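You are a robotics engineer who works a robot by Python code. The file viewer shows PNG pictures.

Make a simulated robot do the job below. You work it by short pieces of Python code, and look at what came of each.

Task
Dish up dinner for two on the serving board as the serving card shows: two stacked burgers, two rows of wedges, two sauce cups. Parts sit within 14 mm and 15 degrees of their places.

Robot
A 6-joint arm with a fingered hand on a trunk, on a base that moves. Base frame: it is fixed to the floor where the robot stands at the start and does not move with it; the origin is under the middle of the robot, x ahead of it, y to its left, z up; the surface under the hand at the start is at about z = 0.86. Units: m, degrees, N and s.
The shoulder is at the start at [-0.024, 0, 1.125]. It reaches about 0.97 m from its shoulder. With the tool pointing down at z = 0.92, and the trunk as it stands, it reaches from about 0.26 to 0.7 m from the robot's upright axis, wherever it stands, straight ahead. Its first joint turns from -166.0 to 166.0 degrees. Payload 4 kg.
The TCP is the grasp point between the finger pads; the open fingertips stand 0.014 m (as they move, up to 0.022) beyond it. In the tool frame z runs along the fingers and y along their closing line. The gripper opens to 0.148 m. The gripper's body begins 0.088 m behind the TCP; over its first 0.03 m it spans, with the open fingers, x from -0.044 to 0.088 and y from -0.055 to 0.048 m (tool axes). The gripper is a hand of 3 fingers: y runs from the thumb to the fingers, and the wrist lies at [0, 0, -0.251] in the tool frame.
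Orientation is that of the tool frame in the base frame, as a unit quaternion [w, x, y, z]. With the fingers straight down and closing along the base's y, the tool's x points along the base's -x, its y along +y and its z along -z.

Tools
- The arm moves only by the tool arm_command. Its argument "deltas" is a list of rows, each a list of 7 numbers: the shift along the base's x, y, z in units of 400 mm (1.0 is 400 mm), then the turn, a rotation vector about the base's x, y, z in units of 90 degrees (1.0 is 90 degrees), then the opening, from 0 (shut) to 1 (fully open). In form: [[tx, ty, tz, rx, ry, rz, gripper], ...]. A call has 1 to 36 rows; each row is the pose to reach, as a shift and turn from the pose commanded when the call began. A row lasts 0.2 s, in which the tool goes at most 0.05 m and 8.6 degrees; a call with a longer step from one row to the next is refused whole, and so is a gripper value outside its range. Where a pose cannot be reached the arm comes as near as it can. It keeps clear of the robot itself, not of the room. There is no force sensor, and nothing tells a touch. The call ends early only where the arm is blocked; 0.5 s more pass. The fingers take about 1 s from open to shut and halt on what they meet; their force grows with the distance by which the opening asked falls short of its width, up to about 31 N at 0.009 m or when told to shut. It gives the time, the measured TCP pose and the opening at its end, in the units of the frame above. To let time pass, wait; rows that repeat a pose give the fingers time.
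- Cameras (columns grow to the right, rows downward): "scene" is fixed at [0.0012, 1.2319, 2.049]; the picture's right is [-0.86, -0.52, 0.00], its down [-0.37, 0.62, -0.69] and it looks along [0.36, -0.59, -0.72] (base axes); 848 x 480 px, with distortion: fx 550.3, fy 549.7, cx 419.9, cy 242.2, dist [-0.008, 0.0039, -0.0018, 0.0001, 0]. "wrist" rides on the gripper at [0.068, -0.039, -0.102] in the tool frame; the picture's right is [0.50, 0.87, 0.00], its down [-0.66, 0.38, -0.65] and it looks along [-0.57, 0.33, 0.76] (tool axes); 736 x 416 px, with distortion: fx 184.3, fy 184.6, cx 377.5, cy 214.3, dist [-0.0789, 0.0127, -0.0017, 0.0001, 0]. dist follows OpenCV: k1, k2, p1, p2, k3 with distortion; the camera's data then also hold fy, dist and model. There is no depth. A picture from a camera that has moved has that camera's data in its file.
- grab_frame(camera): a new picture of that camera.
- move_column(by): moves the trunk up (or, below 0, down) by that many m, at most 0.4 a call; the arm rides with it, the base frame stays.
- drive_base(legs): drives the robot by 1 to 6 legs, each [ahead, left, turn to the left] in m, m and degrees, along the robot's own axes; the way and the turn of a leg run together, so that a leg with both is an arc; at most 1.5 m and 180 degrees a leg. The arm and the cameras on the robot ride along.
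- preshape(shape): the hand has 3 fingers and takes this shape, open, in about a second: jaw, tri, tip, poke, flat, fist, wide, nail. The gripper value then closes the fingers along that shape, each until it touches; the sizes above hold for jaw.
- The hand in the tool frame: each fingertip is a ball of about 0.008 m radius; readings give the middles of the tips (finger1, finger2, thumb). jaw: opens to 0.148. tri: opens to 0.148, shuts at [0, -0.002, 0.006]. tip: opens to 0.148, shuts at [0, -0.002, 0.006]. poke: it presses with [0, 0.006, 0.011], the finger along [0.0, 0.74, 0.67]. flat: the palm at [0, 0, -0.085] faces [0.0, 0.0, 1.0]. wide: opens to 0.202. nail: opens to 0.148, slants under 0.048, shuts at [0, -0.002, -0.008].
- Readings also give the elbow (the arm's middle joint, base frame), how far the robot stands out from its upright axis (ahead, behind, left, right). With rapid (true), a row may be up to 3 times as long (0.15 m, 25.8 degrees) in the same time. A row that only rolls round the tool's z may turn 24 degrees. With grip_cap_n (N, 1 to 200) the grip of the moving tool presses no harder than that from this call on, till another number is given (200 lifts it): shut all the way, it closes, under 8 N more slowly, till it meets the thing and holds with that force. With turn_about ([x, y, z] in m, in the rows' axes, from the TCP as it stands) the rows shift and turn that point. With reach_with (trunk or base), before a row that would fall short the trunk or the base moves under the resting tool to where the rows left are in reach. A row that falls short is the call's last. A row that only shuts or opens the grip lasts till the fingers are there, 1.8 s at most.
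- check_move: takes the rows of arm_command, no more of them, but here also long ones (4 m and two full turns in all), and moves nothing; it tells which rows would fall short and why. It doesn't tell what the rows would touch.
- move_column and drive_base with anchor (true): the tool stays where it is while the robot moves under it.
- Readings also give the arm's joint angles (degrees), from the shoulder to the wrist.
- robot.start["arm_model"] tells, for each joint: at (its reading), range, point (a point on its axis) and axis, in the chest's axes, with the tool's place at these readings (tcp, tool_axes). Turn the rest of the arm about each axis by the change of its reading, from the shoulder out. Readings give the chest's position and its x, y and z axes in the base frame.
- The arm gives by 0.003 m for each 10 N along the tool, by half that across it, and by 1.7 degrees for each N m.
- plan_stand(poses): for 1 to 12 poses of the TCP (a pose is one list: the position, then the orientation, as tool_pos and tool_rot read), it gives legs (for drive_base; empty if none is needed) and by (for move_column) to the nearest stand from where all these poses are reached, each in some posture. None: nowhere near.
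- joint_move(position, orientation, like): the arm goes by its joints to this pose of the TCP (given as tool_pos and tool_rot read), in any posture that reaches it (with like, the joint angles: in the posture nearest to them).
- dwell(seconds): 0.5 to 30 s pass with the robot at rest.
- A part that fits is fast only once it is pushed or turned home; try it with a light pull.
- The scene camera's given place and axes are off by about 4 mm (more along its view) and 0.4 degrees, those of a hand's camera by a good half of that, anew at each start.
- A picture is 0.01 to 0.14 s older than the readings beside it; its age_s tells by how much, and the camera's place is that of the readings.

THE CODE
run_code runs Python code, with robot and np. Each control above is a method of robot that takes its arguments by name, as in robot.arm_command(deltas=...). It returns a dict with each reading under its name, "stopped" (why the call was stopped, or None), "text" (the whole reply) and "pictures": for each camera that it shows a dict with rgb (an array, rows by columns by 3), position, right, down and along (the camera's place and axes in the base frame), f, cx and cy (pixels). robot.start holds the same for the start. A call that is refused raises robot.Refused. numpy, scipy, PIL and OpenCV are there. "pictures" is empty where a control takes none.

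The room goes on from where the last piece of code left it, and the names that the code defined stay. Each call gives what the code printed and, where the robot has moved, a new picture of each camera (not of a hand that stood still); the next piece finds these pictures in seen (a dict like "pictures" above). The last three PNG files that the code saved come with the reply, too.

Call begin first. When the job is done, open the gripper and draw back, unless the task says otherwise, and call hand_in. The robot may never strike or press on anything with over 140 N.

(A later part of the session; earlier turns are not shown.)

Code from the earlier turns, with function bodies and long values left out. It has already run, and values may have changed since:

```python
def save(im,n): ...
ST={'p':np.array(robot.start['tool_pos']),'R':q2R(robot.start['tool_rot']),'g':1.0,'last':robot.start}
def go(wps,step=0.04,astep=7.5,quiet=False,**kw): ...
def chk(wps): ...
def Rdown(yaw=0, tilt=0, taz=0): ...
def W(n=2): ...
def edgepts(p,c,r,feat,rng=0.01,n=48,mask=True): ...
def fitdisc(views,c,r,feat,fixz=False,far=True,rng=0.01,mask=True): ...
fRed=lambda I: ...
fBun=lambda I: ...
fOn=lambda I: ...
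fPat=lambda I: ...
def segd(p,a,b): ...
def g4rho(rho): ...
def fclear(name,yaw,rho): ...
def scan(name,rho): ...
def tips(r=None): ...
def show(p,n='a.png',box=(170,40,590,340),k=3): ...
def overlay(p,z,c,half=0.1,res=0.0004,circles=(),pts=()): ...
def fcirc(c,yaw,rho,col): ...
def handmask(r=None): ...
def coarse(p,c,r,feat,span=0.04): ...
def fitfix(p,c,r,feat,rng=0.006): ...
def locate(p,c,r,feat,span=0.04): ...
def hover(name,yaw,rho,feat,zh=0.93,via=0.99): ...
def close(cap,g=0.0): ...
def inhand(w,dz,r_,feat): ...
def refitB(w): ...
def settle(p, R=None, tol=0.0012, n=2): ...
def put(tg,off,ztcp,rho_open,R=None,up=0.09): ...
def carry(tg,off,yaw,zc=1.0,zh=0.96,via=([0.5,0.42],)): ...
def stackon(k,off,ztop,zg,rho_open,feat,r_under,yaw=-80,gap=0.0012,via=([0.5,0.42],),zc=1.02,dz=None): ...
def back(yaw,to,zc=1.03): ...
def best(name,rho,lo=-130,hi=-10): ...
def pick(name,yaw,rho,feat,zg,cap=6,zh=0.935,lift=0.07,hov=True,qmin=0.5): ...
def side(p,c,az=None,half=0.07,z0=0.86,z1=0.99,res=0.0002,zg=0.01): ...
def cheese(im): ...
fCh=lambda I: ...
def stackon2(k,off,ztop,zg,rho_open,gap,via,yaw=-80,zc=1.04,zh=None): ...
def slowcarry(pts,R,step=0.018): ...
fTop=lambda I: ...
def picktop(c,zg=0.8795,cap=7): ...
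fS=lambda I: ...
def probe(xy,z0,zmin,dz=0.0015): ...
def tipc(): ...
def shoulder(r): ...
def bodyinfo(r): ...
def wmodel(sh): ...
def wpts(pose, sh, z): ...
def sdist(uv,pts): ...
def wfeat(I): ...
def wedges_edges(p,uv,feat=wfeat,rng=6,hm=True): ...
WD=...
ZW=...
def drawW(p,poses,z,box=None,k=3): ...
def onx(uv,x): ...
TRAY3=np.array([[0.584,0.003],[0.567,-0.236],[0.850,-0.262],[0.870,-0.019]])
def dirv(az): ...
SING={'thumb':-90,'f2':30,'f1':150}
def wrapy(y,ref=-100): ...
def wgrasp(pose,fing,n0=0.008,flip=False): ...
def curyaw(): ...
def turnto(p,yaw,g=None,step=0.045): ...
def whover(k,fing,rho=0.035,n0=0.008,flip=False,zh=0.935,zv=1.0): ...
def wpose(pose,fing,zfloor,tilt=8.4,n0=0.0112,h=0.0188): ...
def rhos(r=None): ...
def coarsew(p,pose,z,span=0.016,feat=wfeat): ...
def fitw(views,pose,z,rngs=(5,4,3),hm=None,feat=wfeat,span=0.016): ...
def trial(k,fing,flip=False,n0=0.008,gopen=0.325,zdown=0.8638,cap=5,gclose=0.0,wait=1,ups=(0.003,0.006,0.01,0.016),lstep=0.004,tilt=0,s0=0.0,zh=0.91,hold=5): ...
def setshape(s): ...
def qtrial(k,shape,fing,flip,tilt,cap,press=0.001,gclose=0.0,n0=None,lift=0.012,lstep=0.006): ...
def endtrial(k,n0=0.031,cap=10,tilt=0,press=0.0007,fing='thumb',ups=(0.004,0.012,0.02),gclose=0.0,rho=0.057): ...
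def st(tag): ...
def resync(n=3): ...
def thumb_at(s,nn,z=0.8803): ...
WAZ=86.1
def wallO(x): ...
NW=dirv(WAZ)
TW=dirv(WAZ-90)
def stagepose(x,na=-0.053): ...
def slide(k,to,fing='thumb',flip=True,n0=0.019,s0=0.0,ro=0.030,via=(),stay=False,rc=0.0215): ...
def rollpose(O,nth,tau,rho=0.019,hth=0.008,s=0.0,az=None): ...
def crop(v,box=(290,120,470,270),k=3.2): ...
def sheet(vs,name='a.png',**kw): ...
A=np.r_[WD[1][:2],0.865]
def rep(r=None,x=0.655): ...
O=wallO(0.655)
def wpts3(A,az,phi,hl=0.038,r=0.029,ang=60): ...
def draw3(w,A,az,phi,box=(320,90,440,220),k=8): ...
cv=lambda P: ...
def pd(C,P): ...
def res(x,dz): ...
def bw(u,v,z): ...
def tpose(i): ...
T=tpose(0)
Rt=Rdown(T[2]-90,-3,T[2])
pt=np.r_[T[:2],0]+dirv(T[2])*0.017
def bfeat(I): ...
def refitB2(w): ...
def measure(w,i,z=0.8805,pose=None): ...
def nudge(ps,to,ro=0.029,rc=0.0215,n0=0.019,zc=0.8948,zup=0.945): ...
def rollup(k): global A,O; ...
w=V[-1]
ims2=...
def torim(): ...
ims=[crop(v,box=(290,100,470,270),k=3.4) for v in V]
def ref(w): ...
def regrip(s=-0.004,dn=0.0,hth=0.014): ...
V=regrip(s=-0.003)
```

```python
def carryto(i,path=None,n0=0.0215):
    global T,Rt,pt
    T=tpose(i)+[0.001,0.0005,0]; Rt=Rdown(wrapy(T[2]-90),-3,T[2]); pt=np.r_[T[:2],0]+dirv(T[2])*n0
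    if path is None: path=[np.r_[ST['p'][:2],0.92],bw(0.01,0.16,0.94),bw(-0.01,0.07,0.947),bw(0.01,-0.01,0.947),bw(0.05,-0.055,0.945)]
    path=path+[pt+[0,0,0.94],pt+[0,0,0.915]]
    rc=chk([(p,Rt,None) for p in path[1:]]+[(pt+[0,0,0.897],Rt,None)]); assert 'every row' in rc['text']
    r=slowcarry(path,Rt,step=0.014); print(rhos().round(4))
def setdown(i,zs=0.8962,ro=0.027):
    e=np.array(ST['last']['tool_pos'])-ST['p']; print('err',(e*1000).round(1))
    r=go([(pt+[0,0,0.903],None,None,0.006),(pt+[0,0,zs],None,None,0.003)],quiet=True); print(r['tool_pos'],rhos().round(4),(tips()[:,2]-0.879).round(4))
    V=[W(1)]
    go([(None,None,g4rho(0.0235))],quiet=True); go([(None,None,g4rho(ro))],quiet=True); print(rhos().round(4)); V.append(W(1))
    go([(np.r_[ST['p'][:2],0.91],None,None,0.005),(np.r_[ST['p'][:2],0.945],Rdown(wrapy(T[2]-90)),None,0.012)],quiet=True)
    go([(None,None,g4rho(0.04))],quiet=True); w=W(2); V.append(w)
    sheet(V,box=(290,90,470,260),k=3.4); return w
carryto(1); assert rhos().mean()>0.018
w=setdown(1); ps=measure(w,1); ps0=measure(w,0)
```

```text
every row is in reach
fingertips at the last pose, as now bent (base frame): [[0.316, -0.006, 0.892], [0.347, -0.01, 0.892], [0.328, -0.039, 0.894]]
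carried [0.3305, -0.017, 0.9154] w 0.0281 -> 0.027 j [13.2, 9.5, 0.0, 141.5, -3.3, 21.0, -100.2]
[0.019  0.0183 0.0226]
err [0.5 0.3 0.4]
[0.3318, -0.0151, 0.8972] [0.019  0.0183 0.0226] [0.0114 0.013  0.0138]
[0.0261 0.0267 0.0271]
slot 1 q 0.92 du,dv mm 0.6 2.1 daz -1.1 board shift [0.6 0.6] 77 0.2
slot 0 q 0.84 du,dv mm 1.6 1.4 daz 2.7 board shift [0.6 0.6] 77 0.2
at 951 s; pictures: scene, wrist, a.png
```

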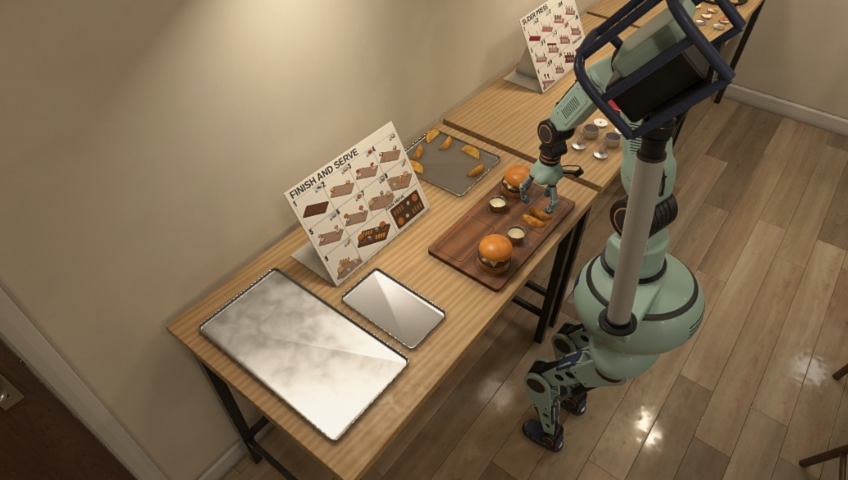

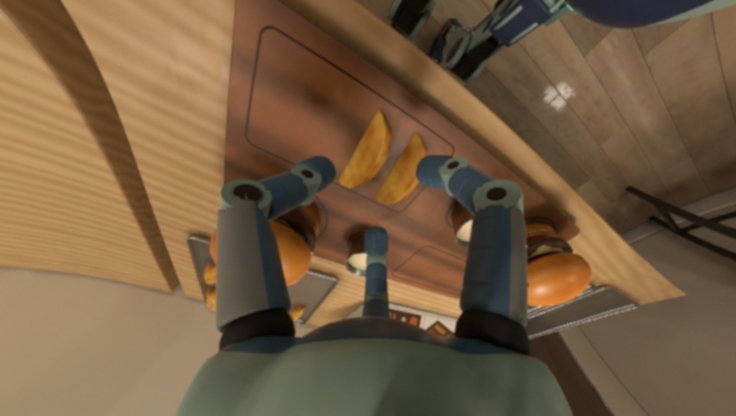

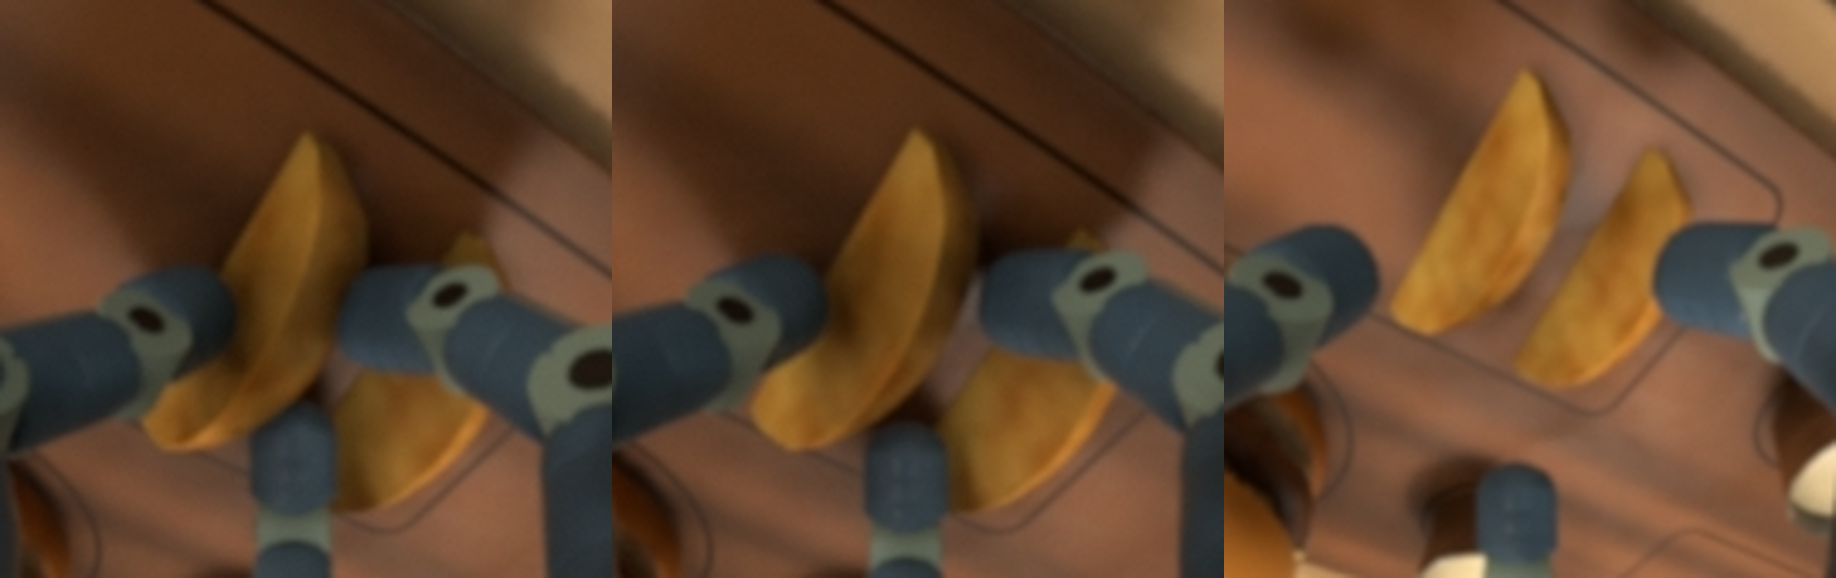

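```python
for k in (1,4): WD.pop(k,None)
print(TRAY3)
TR=np.array(TRAY3)[:,:2]
def wallclear(P):
    c=TR.mean(0); out=[]
    for a,b in zip(TR,np.roll(TR,-1,0)):
        t=(b-a)/np.linalg.norm(b-a); n=np.array([-t[1],t[0]]); n*=np.sign((c-a)@n); out.append((P[:2]-a)@n)
    return min(out)
def wsurf(ps):
    C=wpts3(np.r_[ps[:2],0.865],ps[2],0); A0=np.r_[ps[:2],0.865]; pts=[]
    ax=A0+np.linspace(-1,1,25)[:,None]*dirv(ps[2]-90)*0.038
    for c in C: pts.append(c)
    for f in np.linspace(0,1,10): pts.append(ax+(C[-1]-ax)*f)
    return np.vstack(pts)
def clear(ps,n0,s0,ro,h=0.0095,da=0,others=None):
    c=np.r_[ps[:2],0.865+h]+dirv(ps[2])*n0+dirv(ps[2]-90)*s0; out=[]
    for a in (180,60,-60):
        P=c+dirv(ps[2]+a+da)*ro; col=[P+np.array([0,0,z]) for z in (0,0.005,0.01,0.015)]
        own=min(np.linalg.norm(wsurf(ps)-q,axis=1).min() for q in col)-0.008
        oth=min([np.linalg.norm(wsurf(o)-P,axis=1).min()-0.008 for o in (others or [])]+[1])
        out.append(np.round(np.array([own,wallclear(P)-0.008,oth])*1000,1).tolist())
    return out
go([(np.r_[ST['p'][:2],1.005],None,g4rho(0.03),0.03),([0.42,0.02,1.02],None,None,0.04),([0.56,-0.02,1.0],None,None,0.04)],quiet=True)
resync()
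for n0,s0,ro in ((0.019,0,0.03),(0.018,0,0.027),(0.017,0,0.028),(0.016,0,0.029),(0.017,0.003,0.028),(0.017,-0.003,0.028)):
    print(n0,s0,ro,clear(WD[2],n0,s0,ro,others=[WD[3]]))
for f in SING: print(f,wgrasp(WD[2],f,0.019,True))
```

```text
[[ 0.584  0.003]
 [ 0.567 -0.236]
 [ 0.85  -0.262]
 [ 0.87  -0.019]]
resync [-0.65   1.65   0.975] [ 0.281  -0.1028  0.1765]
0.019 0 0.03 [[6.3, 43.1, 51.8], [4.4, -5.0, 61.1], [4.4, 1.9, 95.4]]
0.018 0 0.027 [[4.6, 41.1, 52.4], [1.0, -2.2, 60.2], [1.0, 4.1, 91.8]]
0.017 0 0.028 [[6.3, 43.1, 51.8], [1.1, -1.8, 59.3], [1.1, 4.7, 92.2]]
0.016 0 0.029 [[8.1, 45.0, 51.3], [1.0, -1.4, 58.4], [1.0, 5.3, 92.6]]
0.017 0.003 0.028 [[6.3, 43.5, 54.7], [-0.3, -1.4, 60.8], [2.3, 5.1, 94.7]]
0.017 -0.003 0.028 [[6.3, 42.7, 49.0], [2.3, -2.2, 57.9], [-0.3, 4.3, 89.8]]
thumb (array([ 0.5956, -0.1348,  0.    ]), np.float64(78.22986354130103))
f2 (array([ 0.5956, -0.1348,  0.    ]), np.float64(-41.77013645869897))
f1 (array([ 0.5956, -0.1348,  0.    ]), np.float64(-161.77013645869897))
at 956 s; pictures: scene, wrist
```

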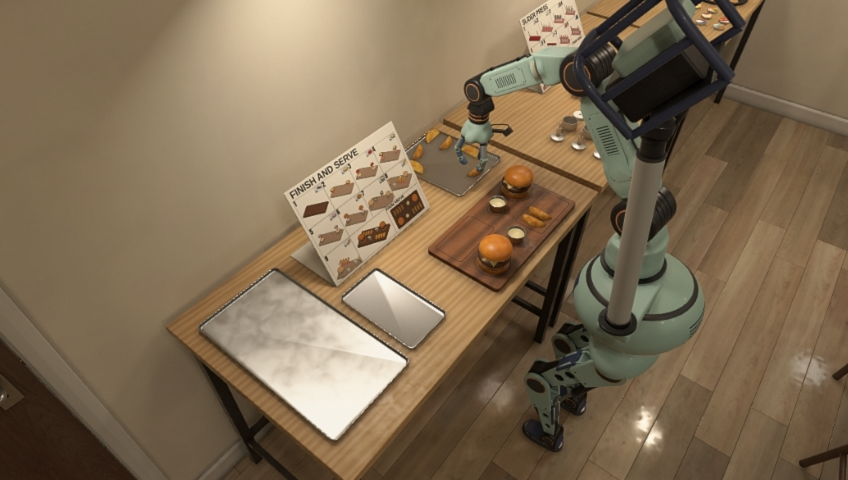

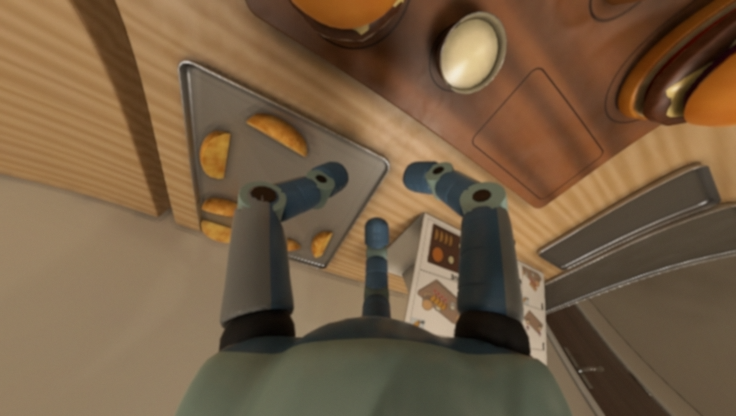

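```python
def slide2(k,to,fing='thumb',pre=0.0,ro=0.030,via=(),n0=0.019,s0=0.0,rc=0.0215,qmin=0.55):
    def gp(ps,n=n0):
        p,yaw=wgrasp(ps,fing,n,True); return p+dirv(ps[2]-90)*s0,yaw
    p,yaw=gp(WD[k]); z0=max(ST['p'][2],0.945); turnto([p[0],p[1],z0],yaw,g4rho(ro)); go([([p[0],p[1],0.93],None,None,0.02)],quiet=True)
    w=W(1); ps,q=fitw([w],WD[k],ZW,span=0.008); print('at',ps,q); assert q>qmin; V=[w]
    p,yaw=gp(ps)
    if pre:
        go([([p[0],p[1],0.91],Rdown(yaw),None,0.012),([p[0],p[1],0.891],None,None,0.008)],quiet=True)
        p,yaw=gp(ps,n0-pre); go([([p[0],p[1],0.8895],None,None,0.004),([p[0],p[1],0.8805],None,None,0.004)],quiet=True)
    else: go([([p[0],p[1],0.91],Rdown(yaw),None,0.012),([p[0],p[1],0.8805],None,None,0.008)],quiet=True)
    V.append(W(1))
    go([(None,None,g4rho(rc))],quiet=True,grip_cap_n=3); rep(); V.append(W(1))
    for v in list(via)+[to]:
        p,yaw=gp(np.array(v,float)); go([([p[0],p[1],0.8805],Rdown(yaw),None,0.008)],astep=5,quiet=True)
    WD[k]=np.array(to,float); V.append(W(1))
    go([(None,None,g4rho(ro))],quiet=True); go([([p[0],p[1],0.93],None,None,0.012)],quiet=True)
    w=W(1); ps,q=fitw([w],to,ZW,span=0.008); print('now',ps,q); WD[k]=ps; V.append(w)
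    sheet(V,box=(280,90,480,270),k=3)
slide2(2,stagepose(0.655,-0.056),'thumb',pre=0.012,via=[[0.655,-0.12,150]])
```

```text
!! off by 0.0252 18.0
time: 957.9
tool_pos: [0.5903, -0.1102, 1.0004]
tool_rot: [-0.005, -0.502, 0.865, -0.003]
grip_width: 0.0423
shape: jaw
fingertips: [[0.0261, 0.0144, 0.0052], [-0.0259, 0.0151, 0.0062], [-0.0006, -0.03, 0.0062]]
joint angles: [14.4, 32.2, 0.0, 80.4, 1.5, 60.2, -172.2]
elbow: [0.2961, 0.0104, 1.3924]
out of reach, approached as far as the arm can: row 9 (row 9: joint 6 at its end (1 is at the shoulder); short by 0.004 m and 2.0 degrees)
joints allow a turn about the tool's z of: [340.0, 0.0]
trunk travel left (down, up): [-0.275, 0.041]
robot x, y, heading: [0.0698, 0.0934, -6.9]
stands out: [0.613, 0.278, 0.34, 0.26]
chest position: [0.0139, 0.1024, 1.1293]
chest axes: [[0.9842, -0.1185, -0.1318], [0.1195, 0.9928, 0.0], [0.1309, -0.0158, 0.9913]]
Traceback (most recent call last):
  File "code109", line 19, in <module>
    slide2(2,stagepose(0.655,-0.056),'thumb',pre=0.012,via=[[0.655,-0.12,150]])
    ~~~~~~^^^^^^^^^^^^^^^^^^^^^^^^^^^^^^^^^^^^^^^^^^^^^^^^^^^^^^^^^^^^^^^^^^^^^
  File "code109", line 4, in slide2
    p,yaw=gp(WD[k]); z0=max(ST['p'][2],0.945); turnto([p[0],p[1],z0],yaw,g4rho(ro)); go([([p[0],p[1],0.93],None,None,0.02)],quiet=True)
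                                               ~~~~~~^^^^^^^^^^^^^^^^^^^^^^^^^^^^^^
  File "code66", line 21, in turnto
    return go([(p0+(p-p0)*(i+1)/n,Rdown(y0+(yaw-y0)*(i+1)/n),g) for i in range(n)],step=step,astep=8.4,quiet=True)
  File "code4", line 42, in go
    print('!! off by',round(e,4),round(ea,1)); print(r['text']); sync(r); raise RuntimeError('move fell short')
                                                                          ^^^^^^^^^^^^^^^^^^^^^^^^^^^^^^^^^^^^^
RuntimeError: move fell short
at 958 s; pictures: scene, wrist
```

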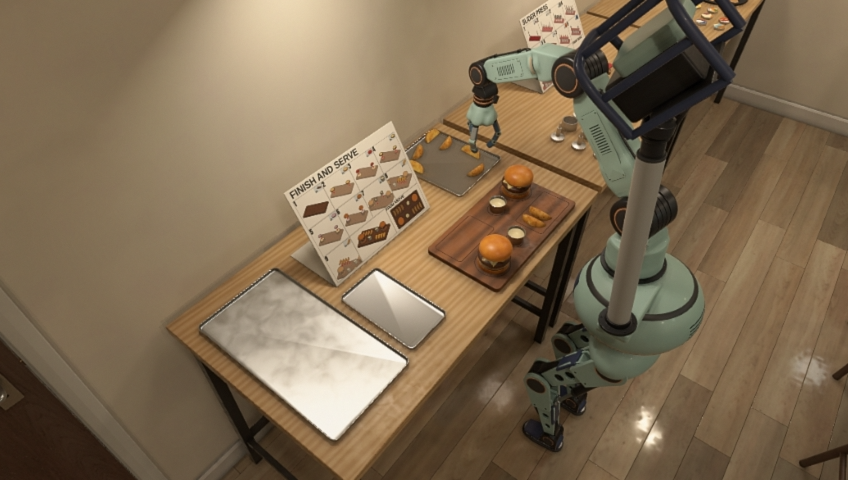

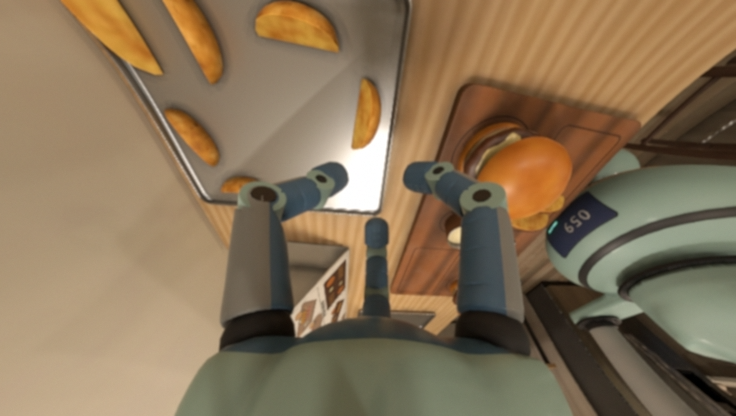

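```python
turnto([0.60,-0.12,1.0],30); resync(); print(curyaw())
slide2(2,stagepose(0.655,-0.056),'f1',pre=0.012,via=[[0.655,-0.12,150]])
```

```text
resync [-1.4  -0.25  0.2 ] [-0.1378 -0.4817  0.0178]
30.016732460243475
at [  0.6133  -0.1349 167.8363] 0.9
rho [20.7 19.3 21. ] n [-148.6 -160.4 -126.2] s [-18.8 -51.6 -47.4] h [10.1 10.1 10.8] cmd -143.0 [ 0.6065 -0.1334  0.8805]
now [ 0.6477 -0.0522 90.4011] 0.7
at 980 s; pictures: scene, wrist, a.png
```

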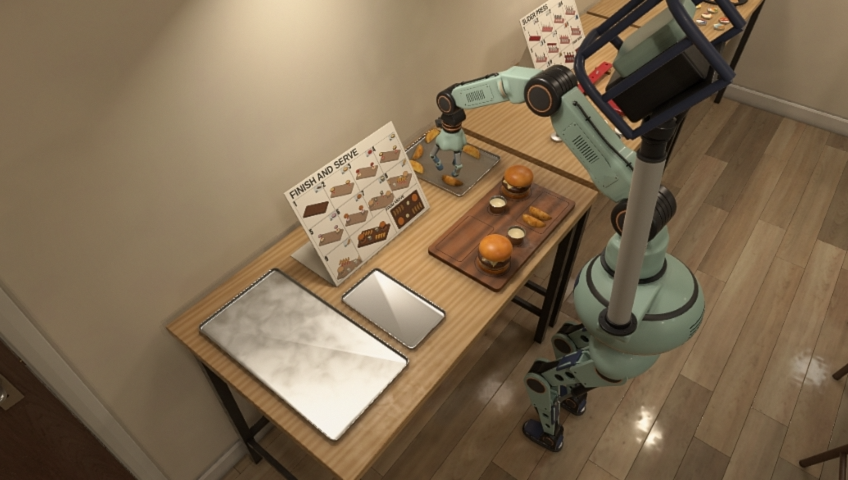

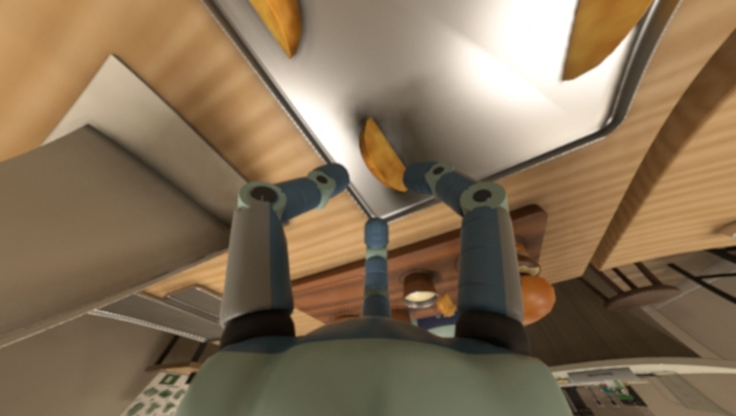

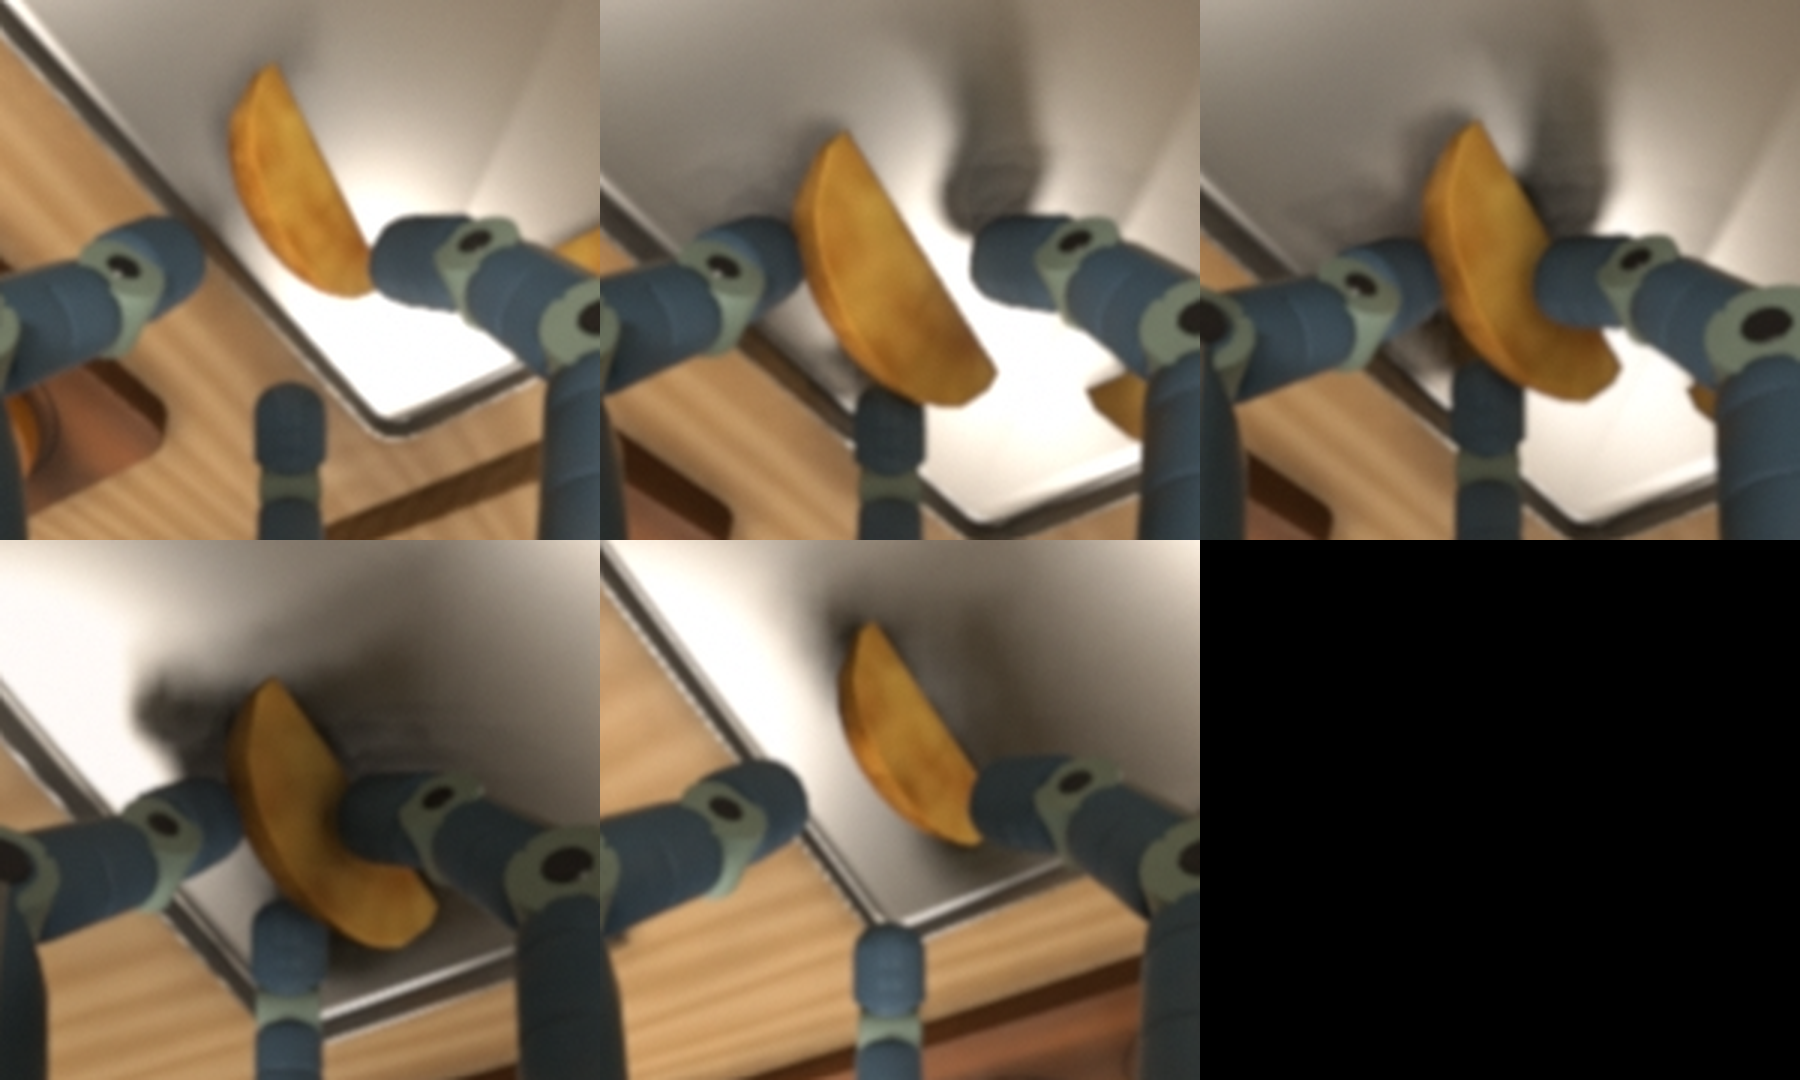

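```python
V1=rollup(2); assert rhos().min()>0.0165
V=torim(); ims=[crop(v,box=(290,100,470,270),k=3.4) for v in [V1[-1]]+V[1:]]
save(np.vstack([np.hstack(ims[:3]),np.hstack(ims[3:]+[ref(V[-1])])]),'a.png')
```

```text
at [ 0.6479 -0.0532 93.0169] 0.9
s -0.0029774087963289953 na -0.060131112205729996
rho [17.9 19.  21.7] n [-31.9 -31.1 -63.1] s [-16.4  14.7  -1.3] h [12.8 11.  11.6] cmd -42.1 [ 0.6492 -0.0353  0.8795]
rho [16.9 19.9 19.7] n [-37.1 -36.9 -65.8] s [-17.1  14.4  -3.5] h [15.4 15.3 10.4] cmd -45.5 [ 0.6489 -0.0386  0.8822]
rho [16.5 18.6 20. ] n [-41.8 -40.6 -67.7] s [-16.7  13.7  -2.4] h [21.1 20.5  9.7] cmd -49.3 [ 0.6487 -0.0425  0.8846]
rho [16.5 18.6 20. ] n [-45.3 -43.9 -68.9] s [-16.4  14.1  -2.1] h [24.8 24.4  9.1] cmd -53.2 [ 0.6484 -0.0463  0.8867]
rho [17.4 18.6 20.2] n [-27.2 -26.  -50.2] s [-18.1  13.   -2.9] h [26.  24.8  8.1] cmd -33.6 [ 0.6497 -0.0268  0.8876]
rho [17.4 18.6 20.2] n [-10.5  -9.3 -33.5] s [-17.1  14.   -1.9] h [26.4 25.2  8.5] cmd -17.6 [ 0.6508 -0.0108  0.8876]
rho [17.4 18.1 20.2] n [ -3.7  -1.8 -26.3] s [-18.6  12.7  -2.8] h [25.  24.6  8.4] cmd -8.5 [ 0.6515 -0.0017  0.8869]
rho [22.1 22.9 24.1] n [  2.4   2.5 -27.6] s [-21.8  17.4  -2.1] h [26.1 25.5  7.5] cmd -8.5 [ 0.6515 -0.0017  0.8869]
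rho [30.2 31.7 31.5] n [ 15.   16.1 -31.5] s [-29.3  24.1  -3.1] h [47.  47.2 46.7] cmd 0.0 [0.652  0.0068 0.916 ]
at 1003 s; pictures: scene, wrist, a.png
```

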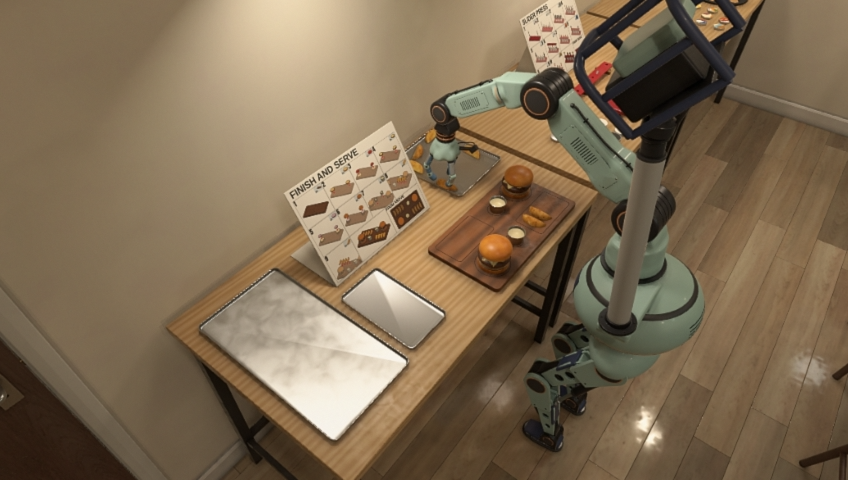

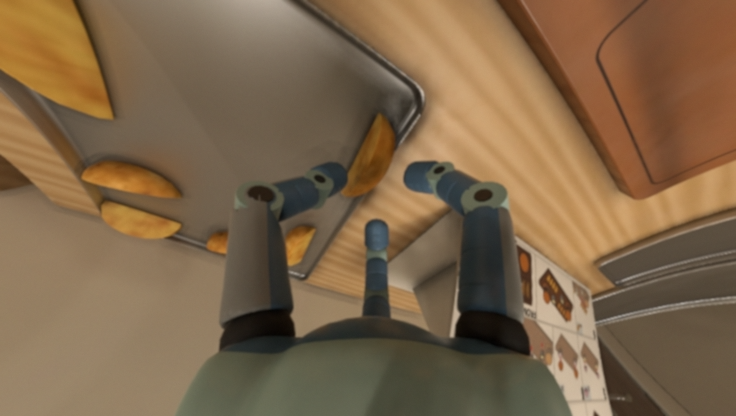

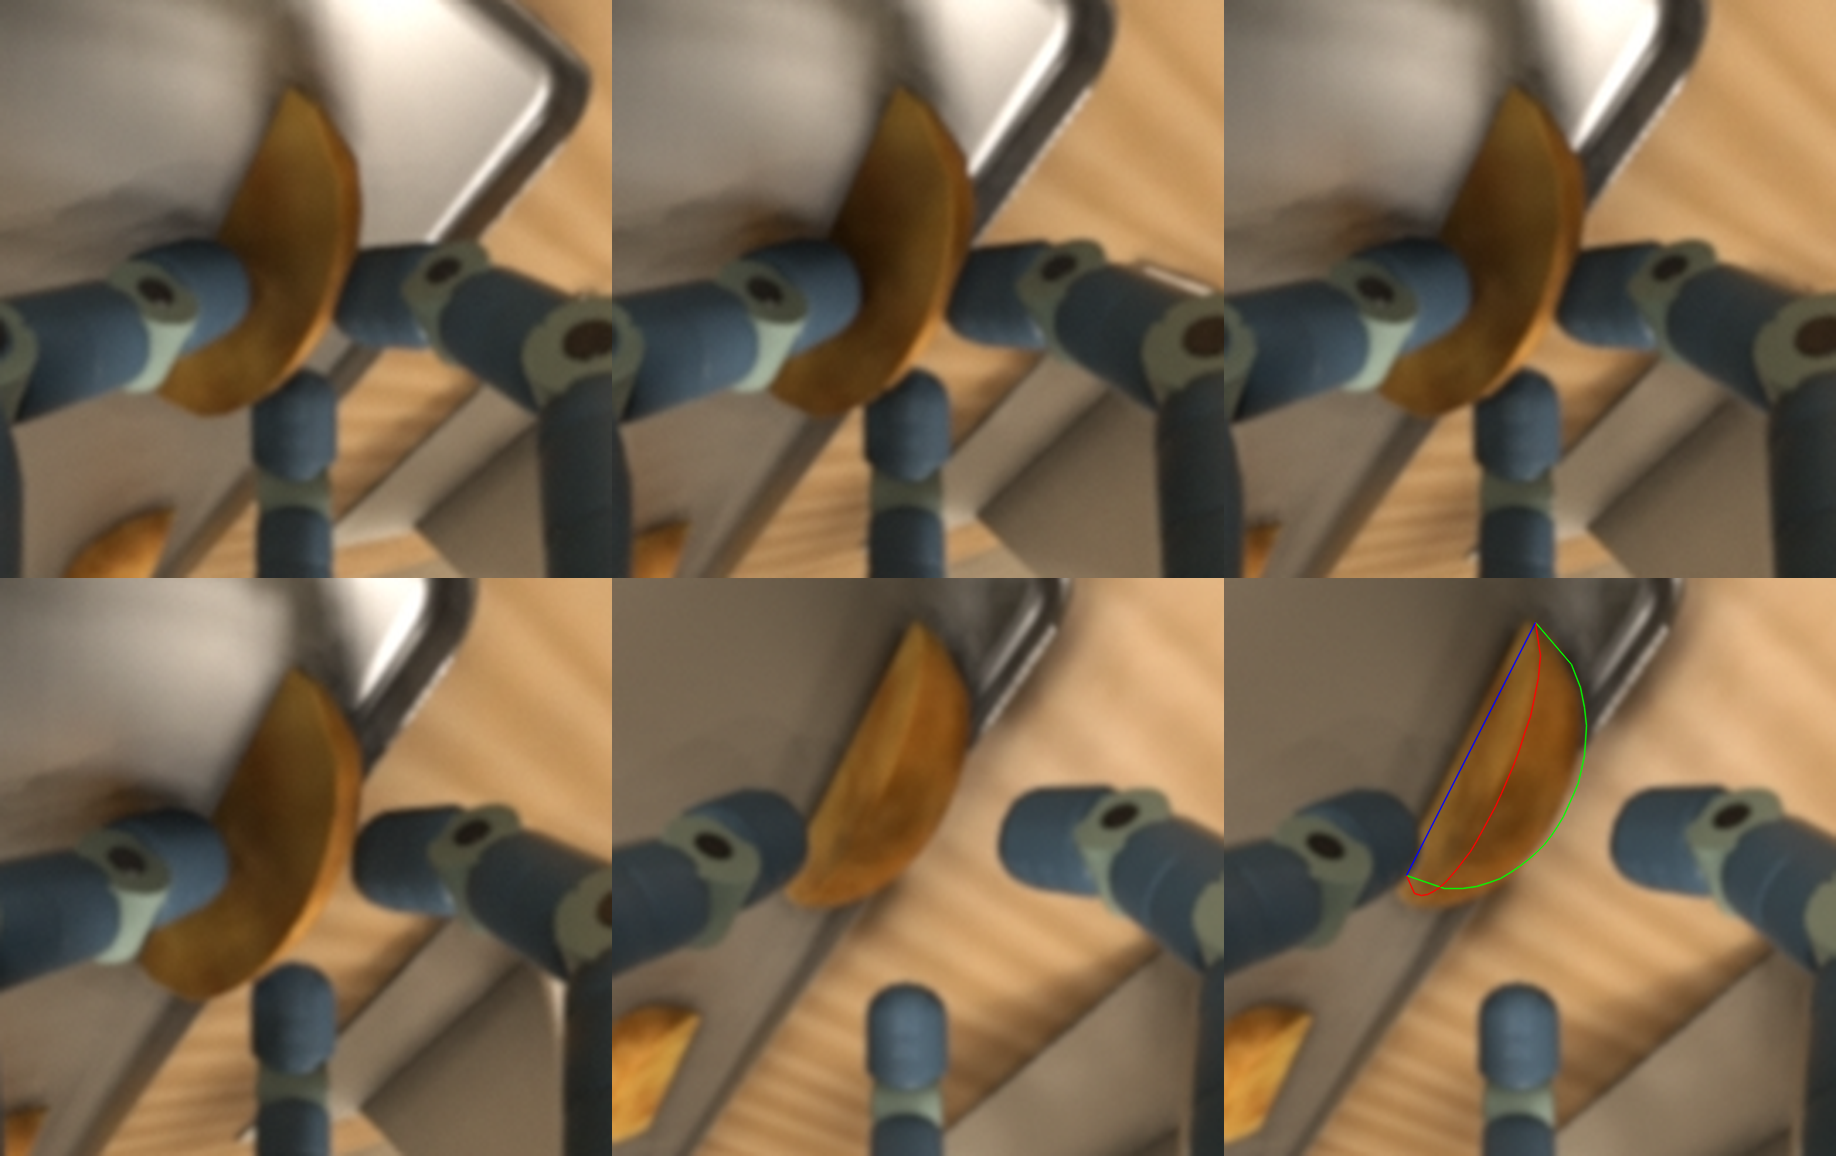

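```python
V=regrip(s=-0.002,dn=0.0012,hth=0.0135); sheet(V,box=(290,100,470,270),k=3.4)
```

```text
rho [33.6 32.6 34. ] n [ 17.9  16.5 -33.4] s [-33.6  23.7  -4.7] h [13.1 11.7 14.1] cmd 1.5 [0.6501 0.0084 0.8828]
rho [19.3 20.9 23.3] n [  9.9  11.6 -22.6] s [-21.6  13.2  -4.9] h [14.8 14.3 15.5] cmd 1.5 [0.6501 0.0084 0.8828]
rho [18.8 20.7 22.3] n [ 10.6  11.  -21.5] s [-20.7  13.4  -5.2] h [13.9 14.6 15.4] cmd 1.5 [0.6501 0.0084 0.8828]
rho [18.8 20.7 22.3] n [ 10.6  11.  -21.5] s [-20.7  13.4  -5.2] h [13.9 14.6 15.4] cmd 1.5 [0.6501 0.0084 0.8828]
rho [18.7 19.4 22.3] n [  9.4  10.4 -22.3] s [-21.4  11.2  -5.8] h [17.6 17.6 18.1] cmd 1.5 [0.6501 0.0084 0.8868]
rho [19.3 19.4 22.3] n [  9.4  11.5 -21.2] s [-22.3  11.5  -5.5] h [34.8 34.5 35. ] cmd 1.5 [0.6501 0.0084 0.9028]
rho [19.3 19.4 22.3] n [  9.4  11.5 -21.2] s [-22.4  11.4  -5.6] h [34.8 34.5 35. ] cmd 1.5 [0.6501 0.0084 0.9028]
at 1011 s; pictures: scene, wrist, a.png
```

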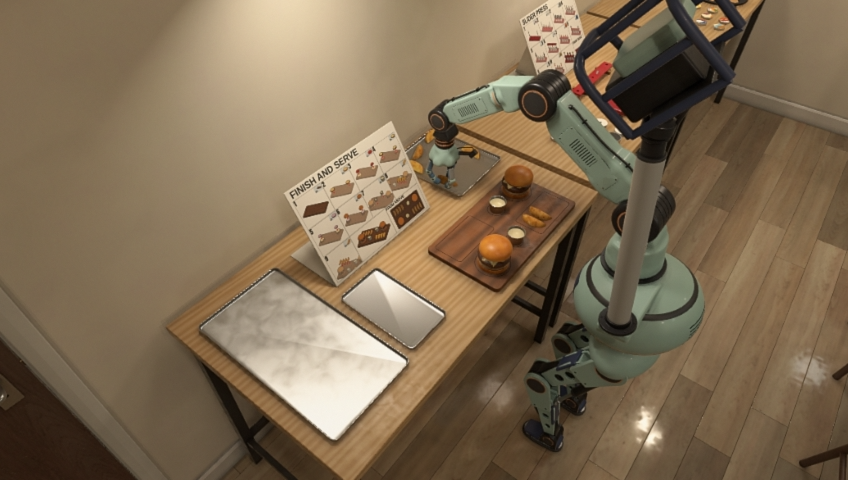

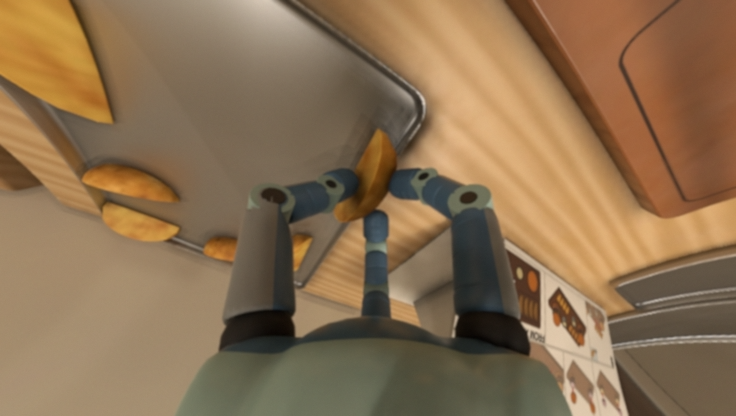

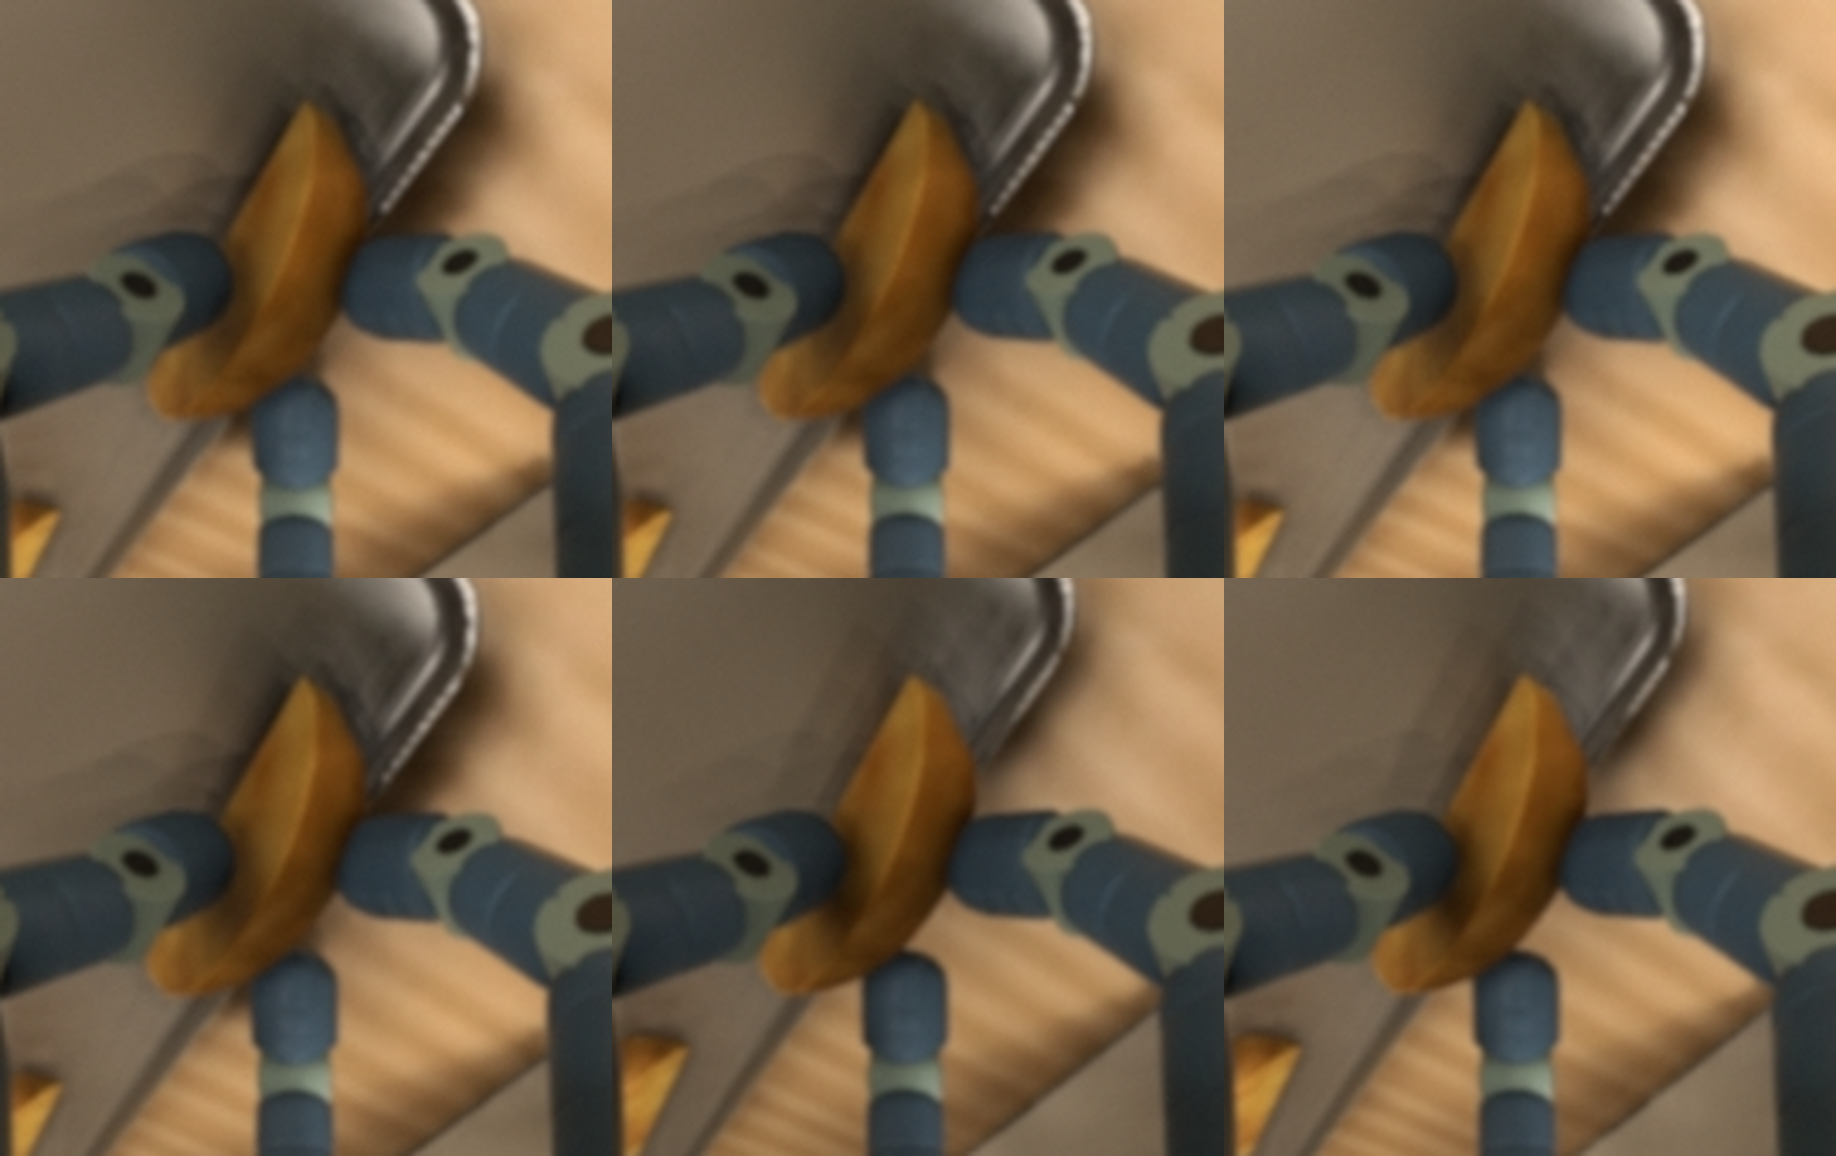

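```python
carryto(2,n0=0.0225); assert rhos().mean()>0.018
w=setdown(2); ps=measure(w,2); ps1=measure(w,1)
```

```text
every row is in reach
fingertips at the last pose, as now bent (base frame): [[0.31, -0.048, 0.893], [0.343, -0.051, 0.893], [0.323, -0.081, 0.893]]
carried [0.3242, -0.0598, 0.9158] w 0.032 -> 0.0306 j [20.7, 11.0, 0.0, 139.4, -0.3, 21.8, -110.4]
[0.0192 0.0195 0.0223]
err [-1.  -1.8  0.8]
[0.3249, -0.0587, 0.8952] [0.0192 0.0195 0.0223] [0.0116 0.012  0.0123]
[0.0261 0.0263 0.0255]
slot 2 q 0.94 du,dv mm 1.0 2.7 daz 0.1 board shift [-0.1  0.2] 65 0.14
slot 1 q 0.82 du,dv mm 0.3 2.4 daz -1.1 board shift [-0.1  0.2] 65 0.14
at 1026 s; pictures: scene, wrist, a.png
```

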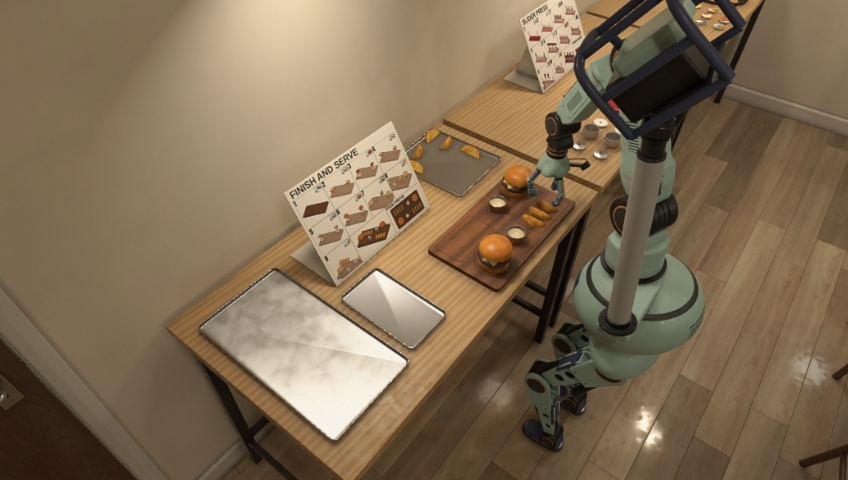

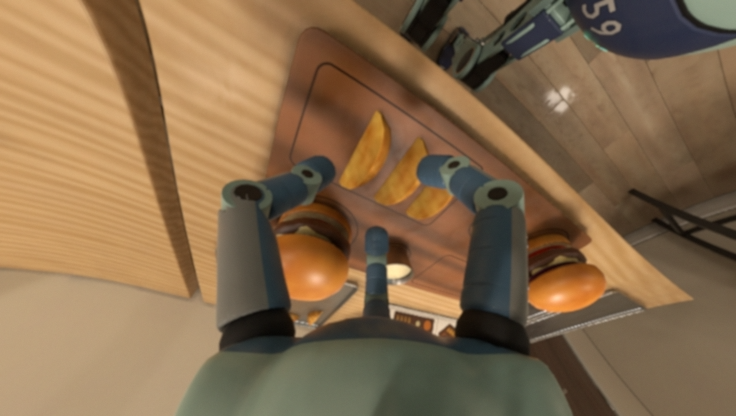

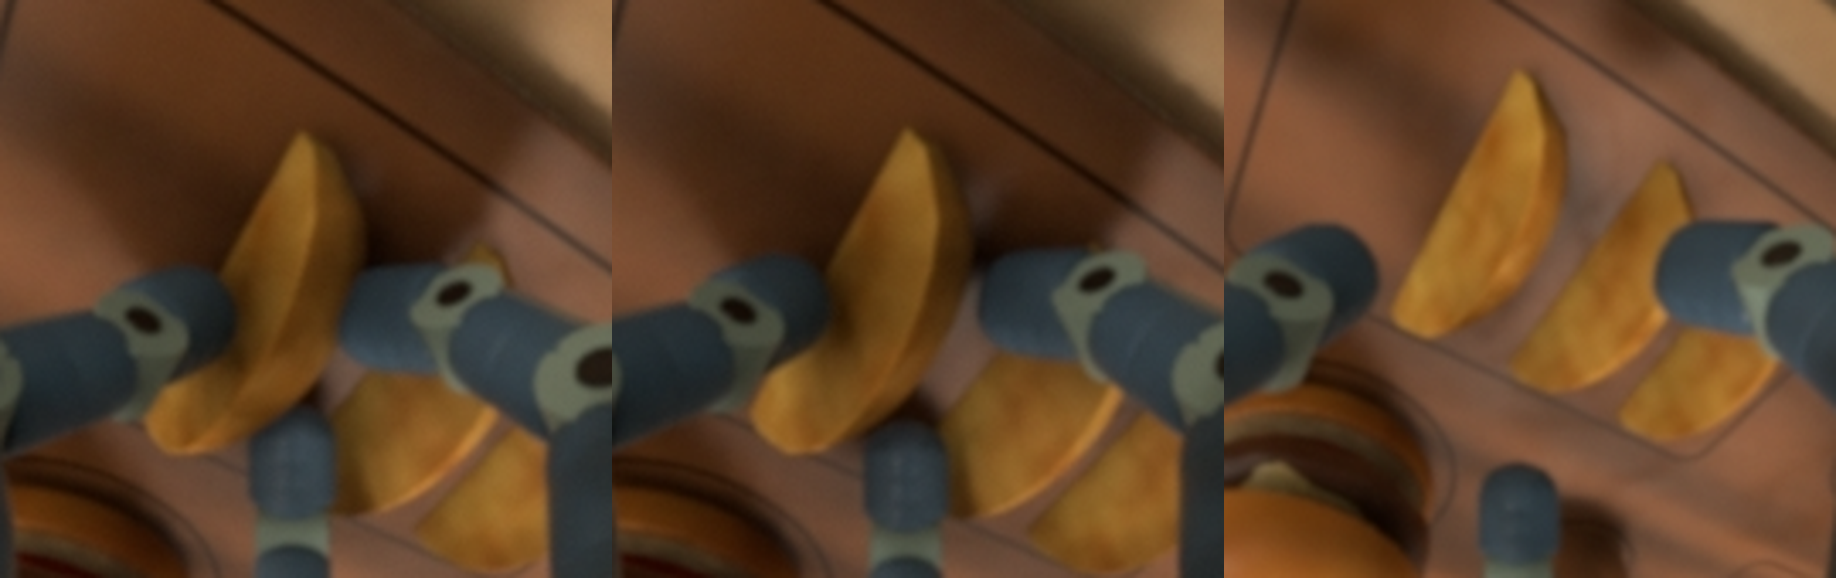

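```python
WD.pop(2,None)
go([(np.r_[ST['p'][:2],1.01],None,g4rho(0.03),0.03),([0.45,-0.02,1.03],None,None,0.04),([0.60,-0.08,1.0],None,None,0.04)],quiet=True)
print(clear(WD[3],0.019,0,0.03,others=[WD[5]]),clear(WD[3],0.007,0,0.03,others=[WD[5]]))
turnto([0.63,-0.15,0.97],-100)
p,yaw=wgrasp(WD[3],'thumb',0.019,True); print(p,yaw)
rc=chk([([p[0],p[1],0.945],Rdown(yaw),None),([p[0],p[1],0.8805],None,None)])
w=W(2); save(drawW(w,[WD[k] for k in WD],ZW,k=2),'a.png')
```

```text
[[6.3, 41.5, 74.3], [4.4, -5.5, 60.5], [4.4, -1.2, 108.4]] [[16.9, 53.4, 74.2], [-4.4, 6.4, 55.7], [-4.4, 10.8, 105.0]]
[ 0.6632 -0.2252  0.    ] -190.06400748256135
every row is in reach
fingertips at the last pose, as now bent (base frame): [[0.686, -0.245, 0.875], [0.635, -0.236, 0.875], [0.669, -0.196, 0.875]]
at 1031 s; pictures: scene, wrist, a.png
```

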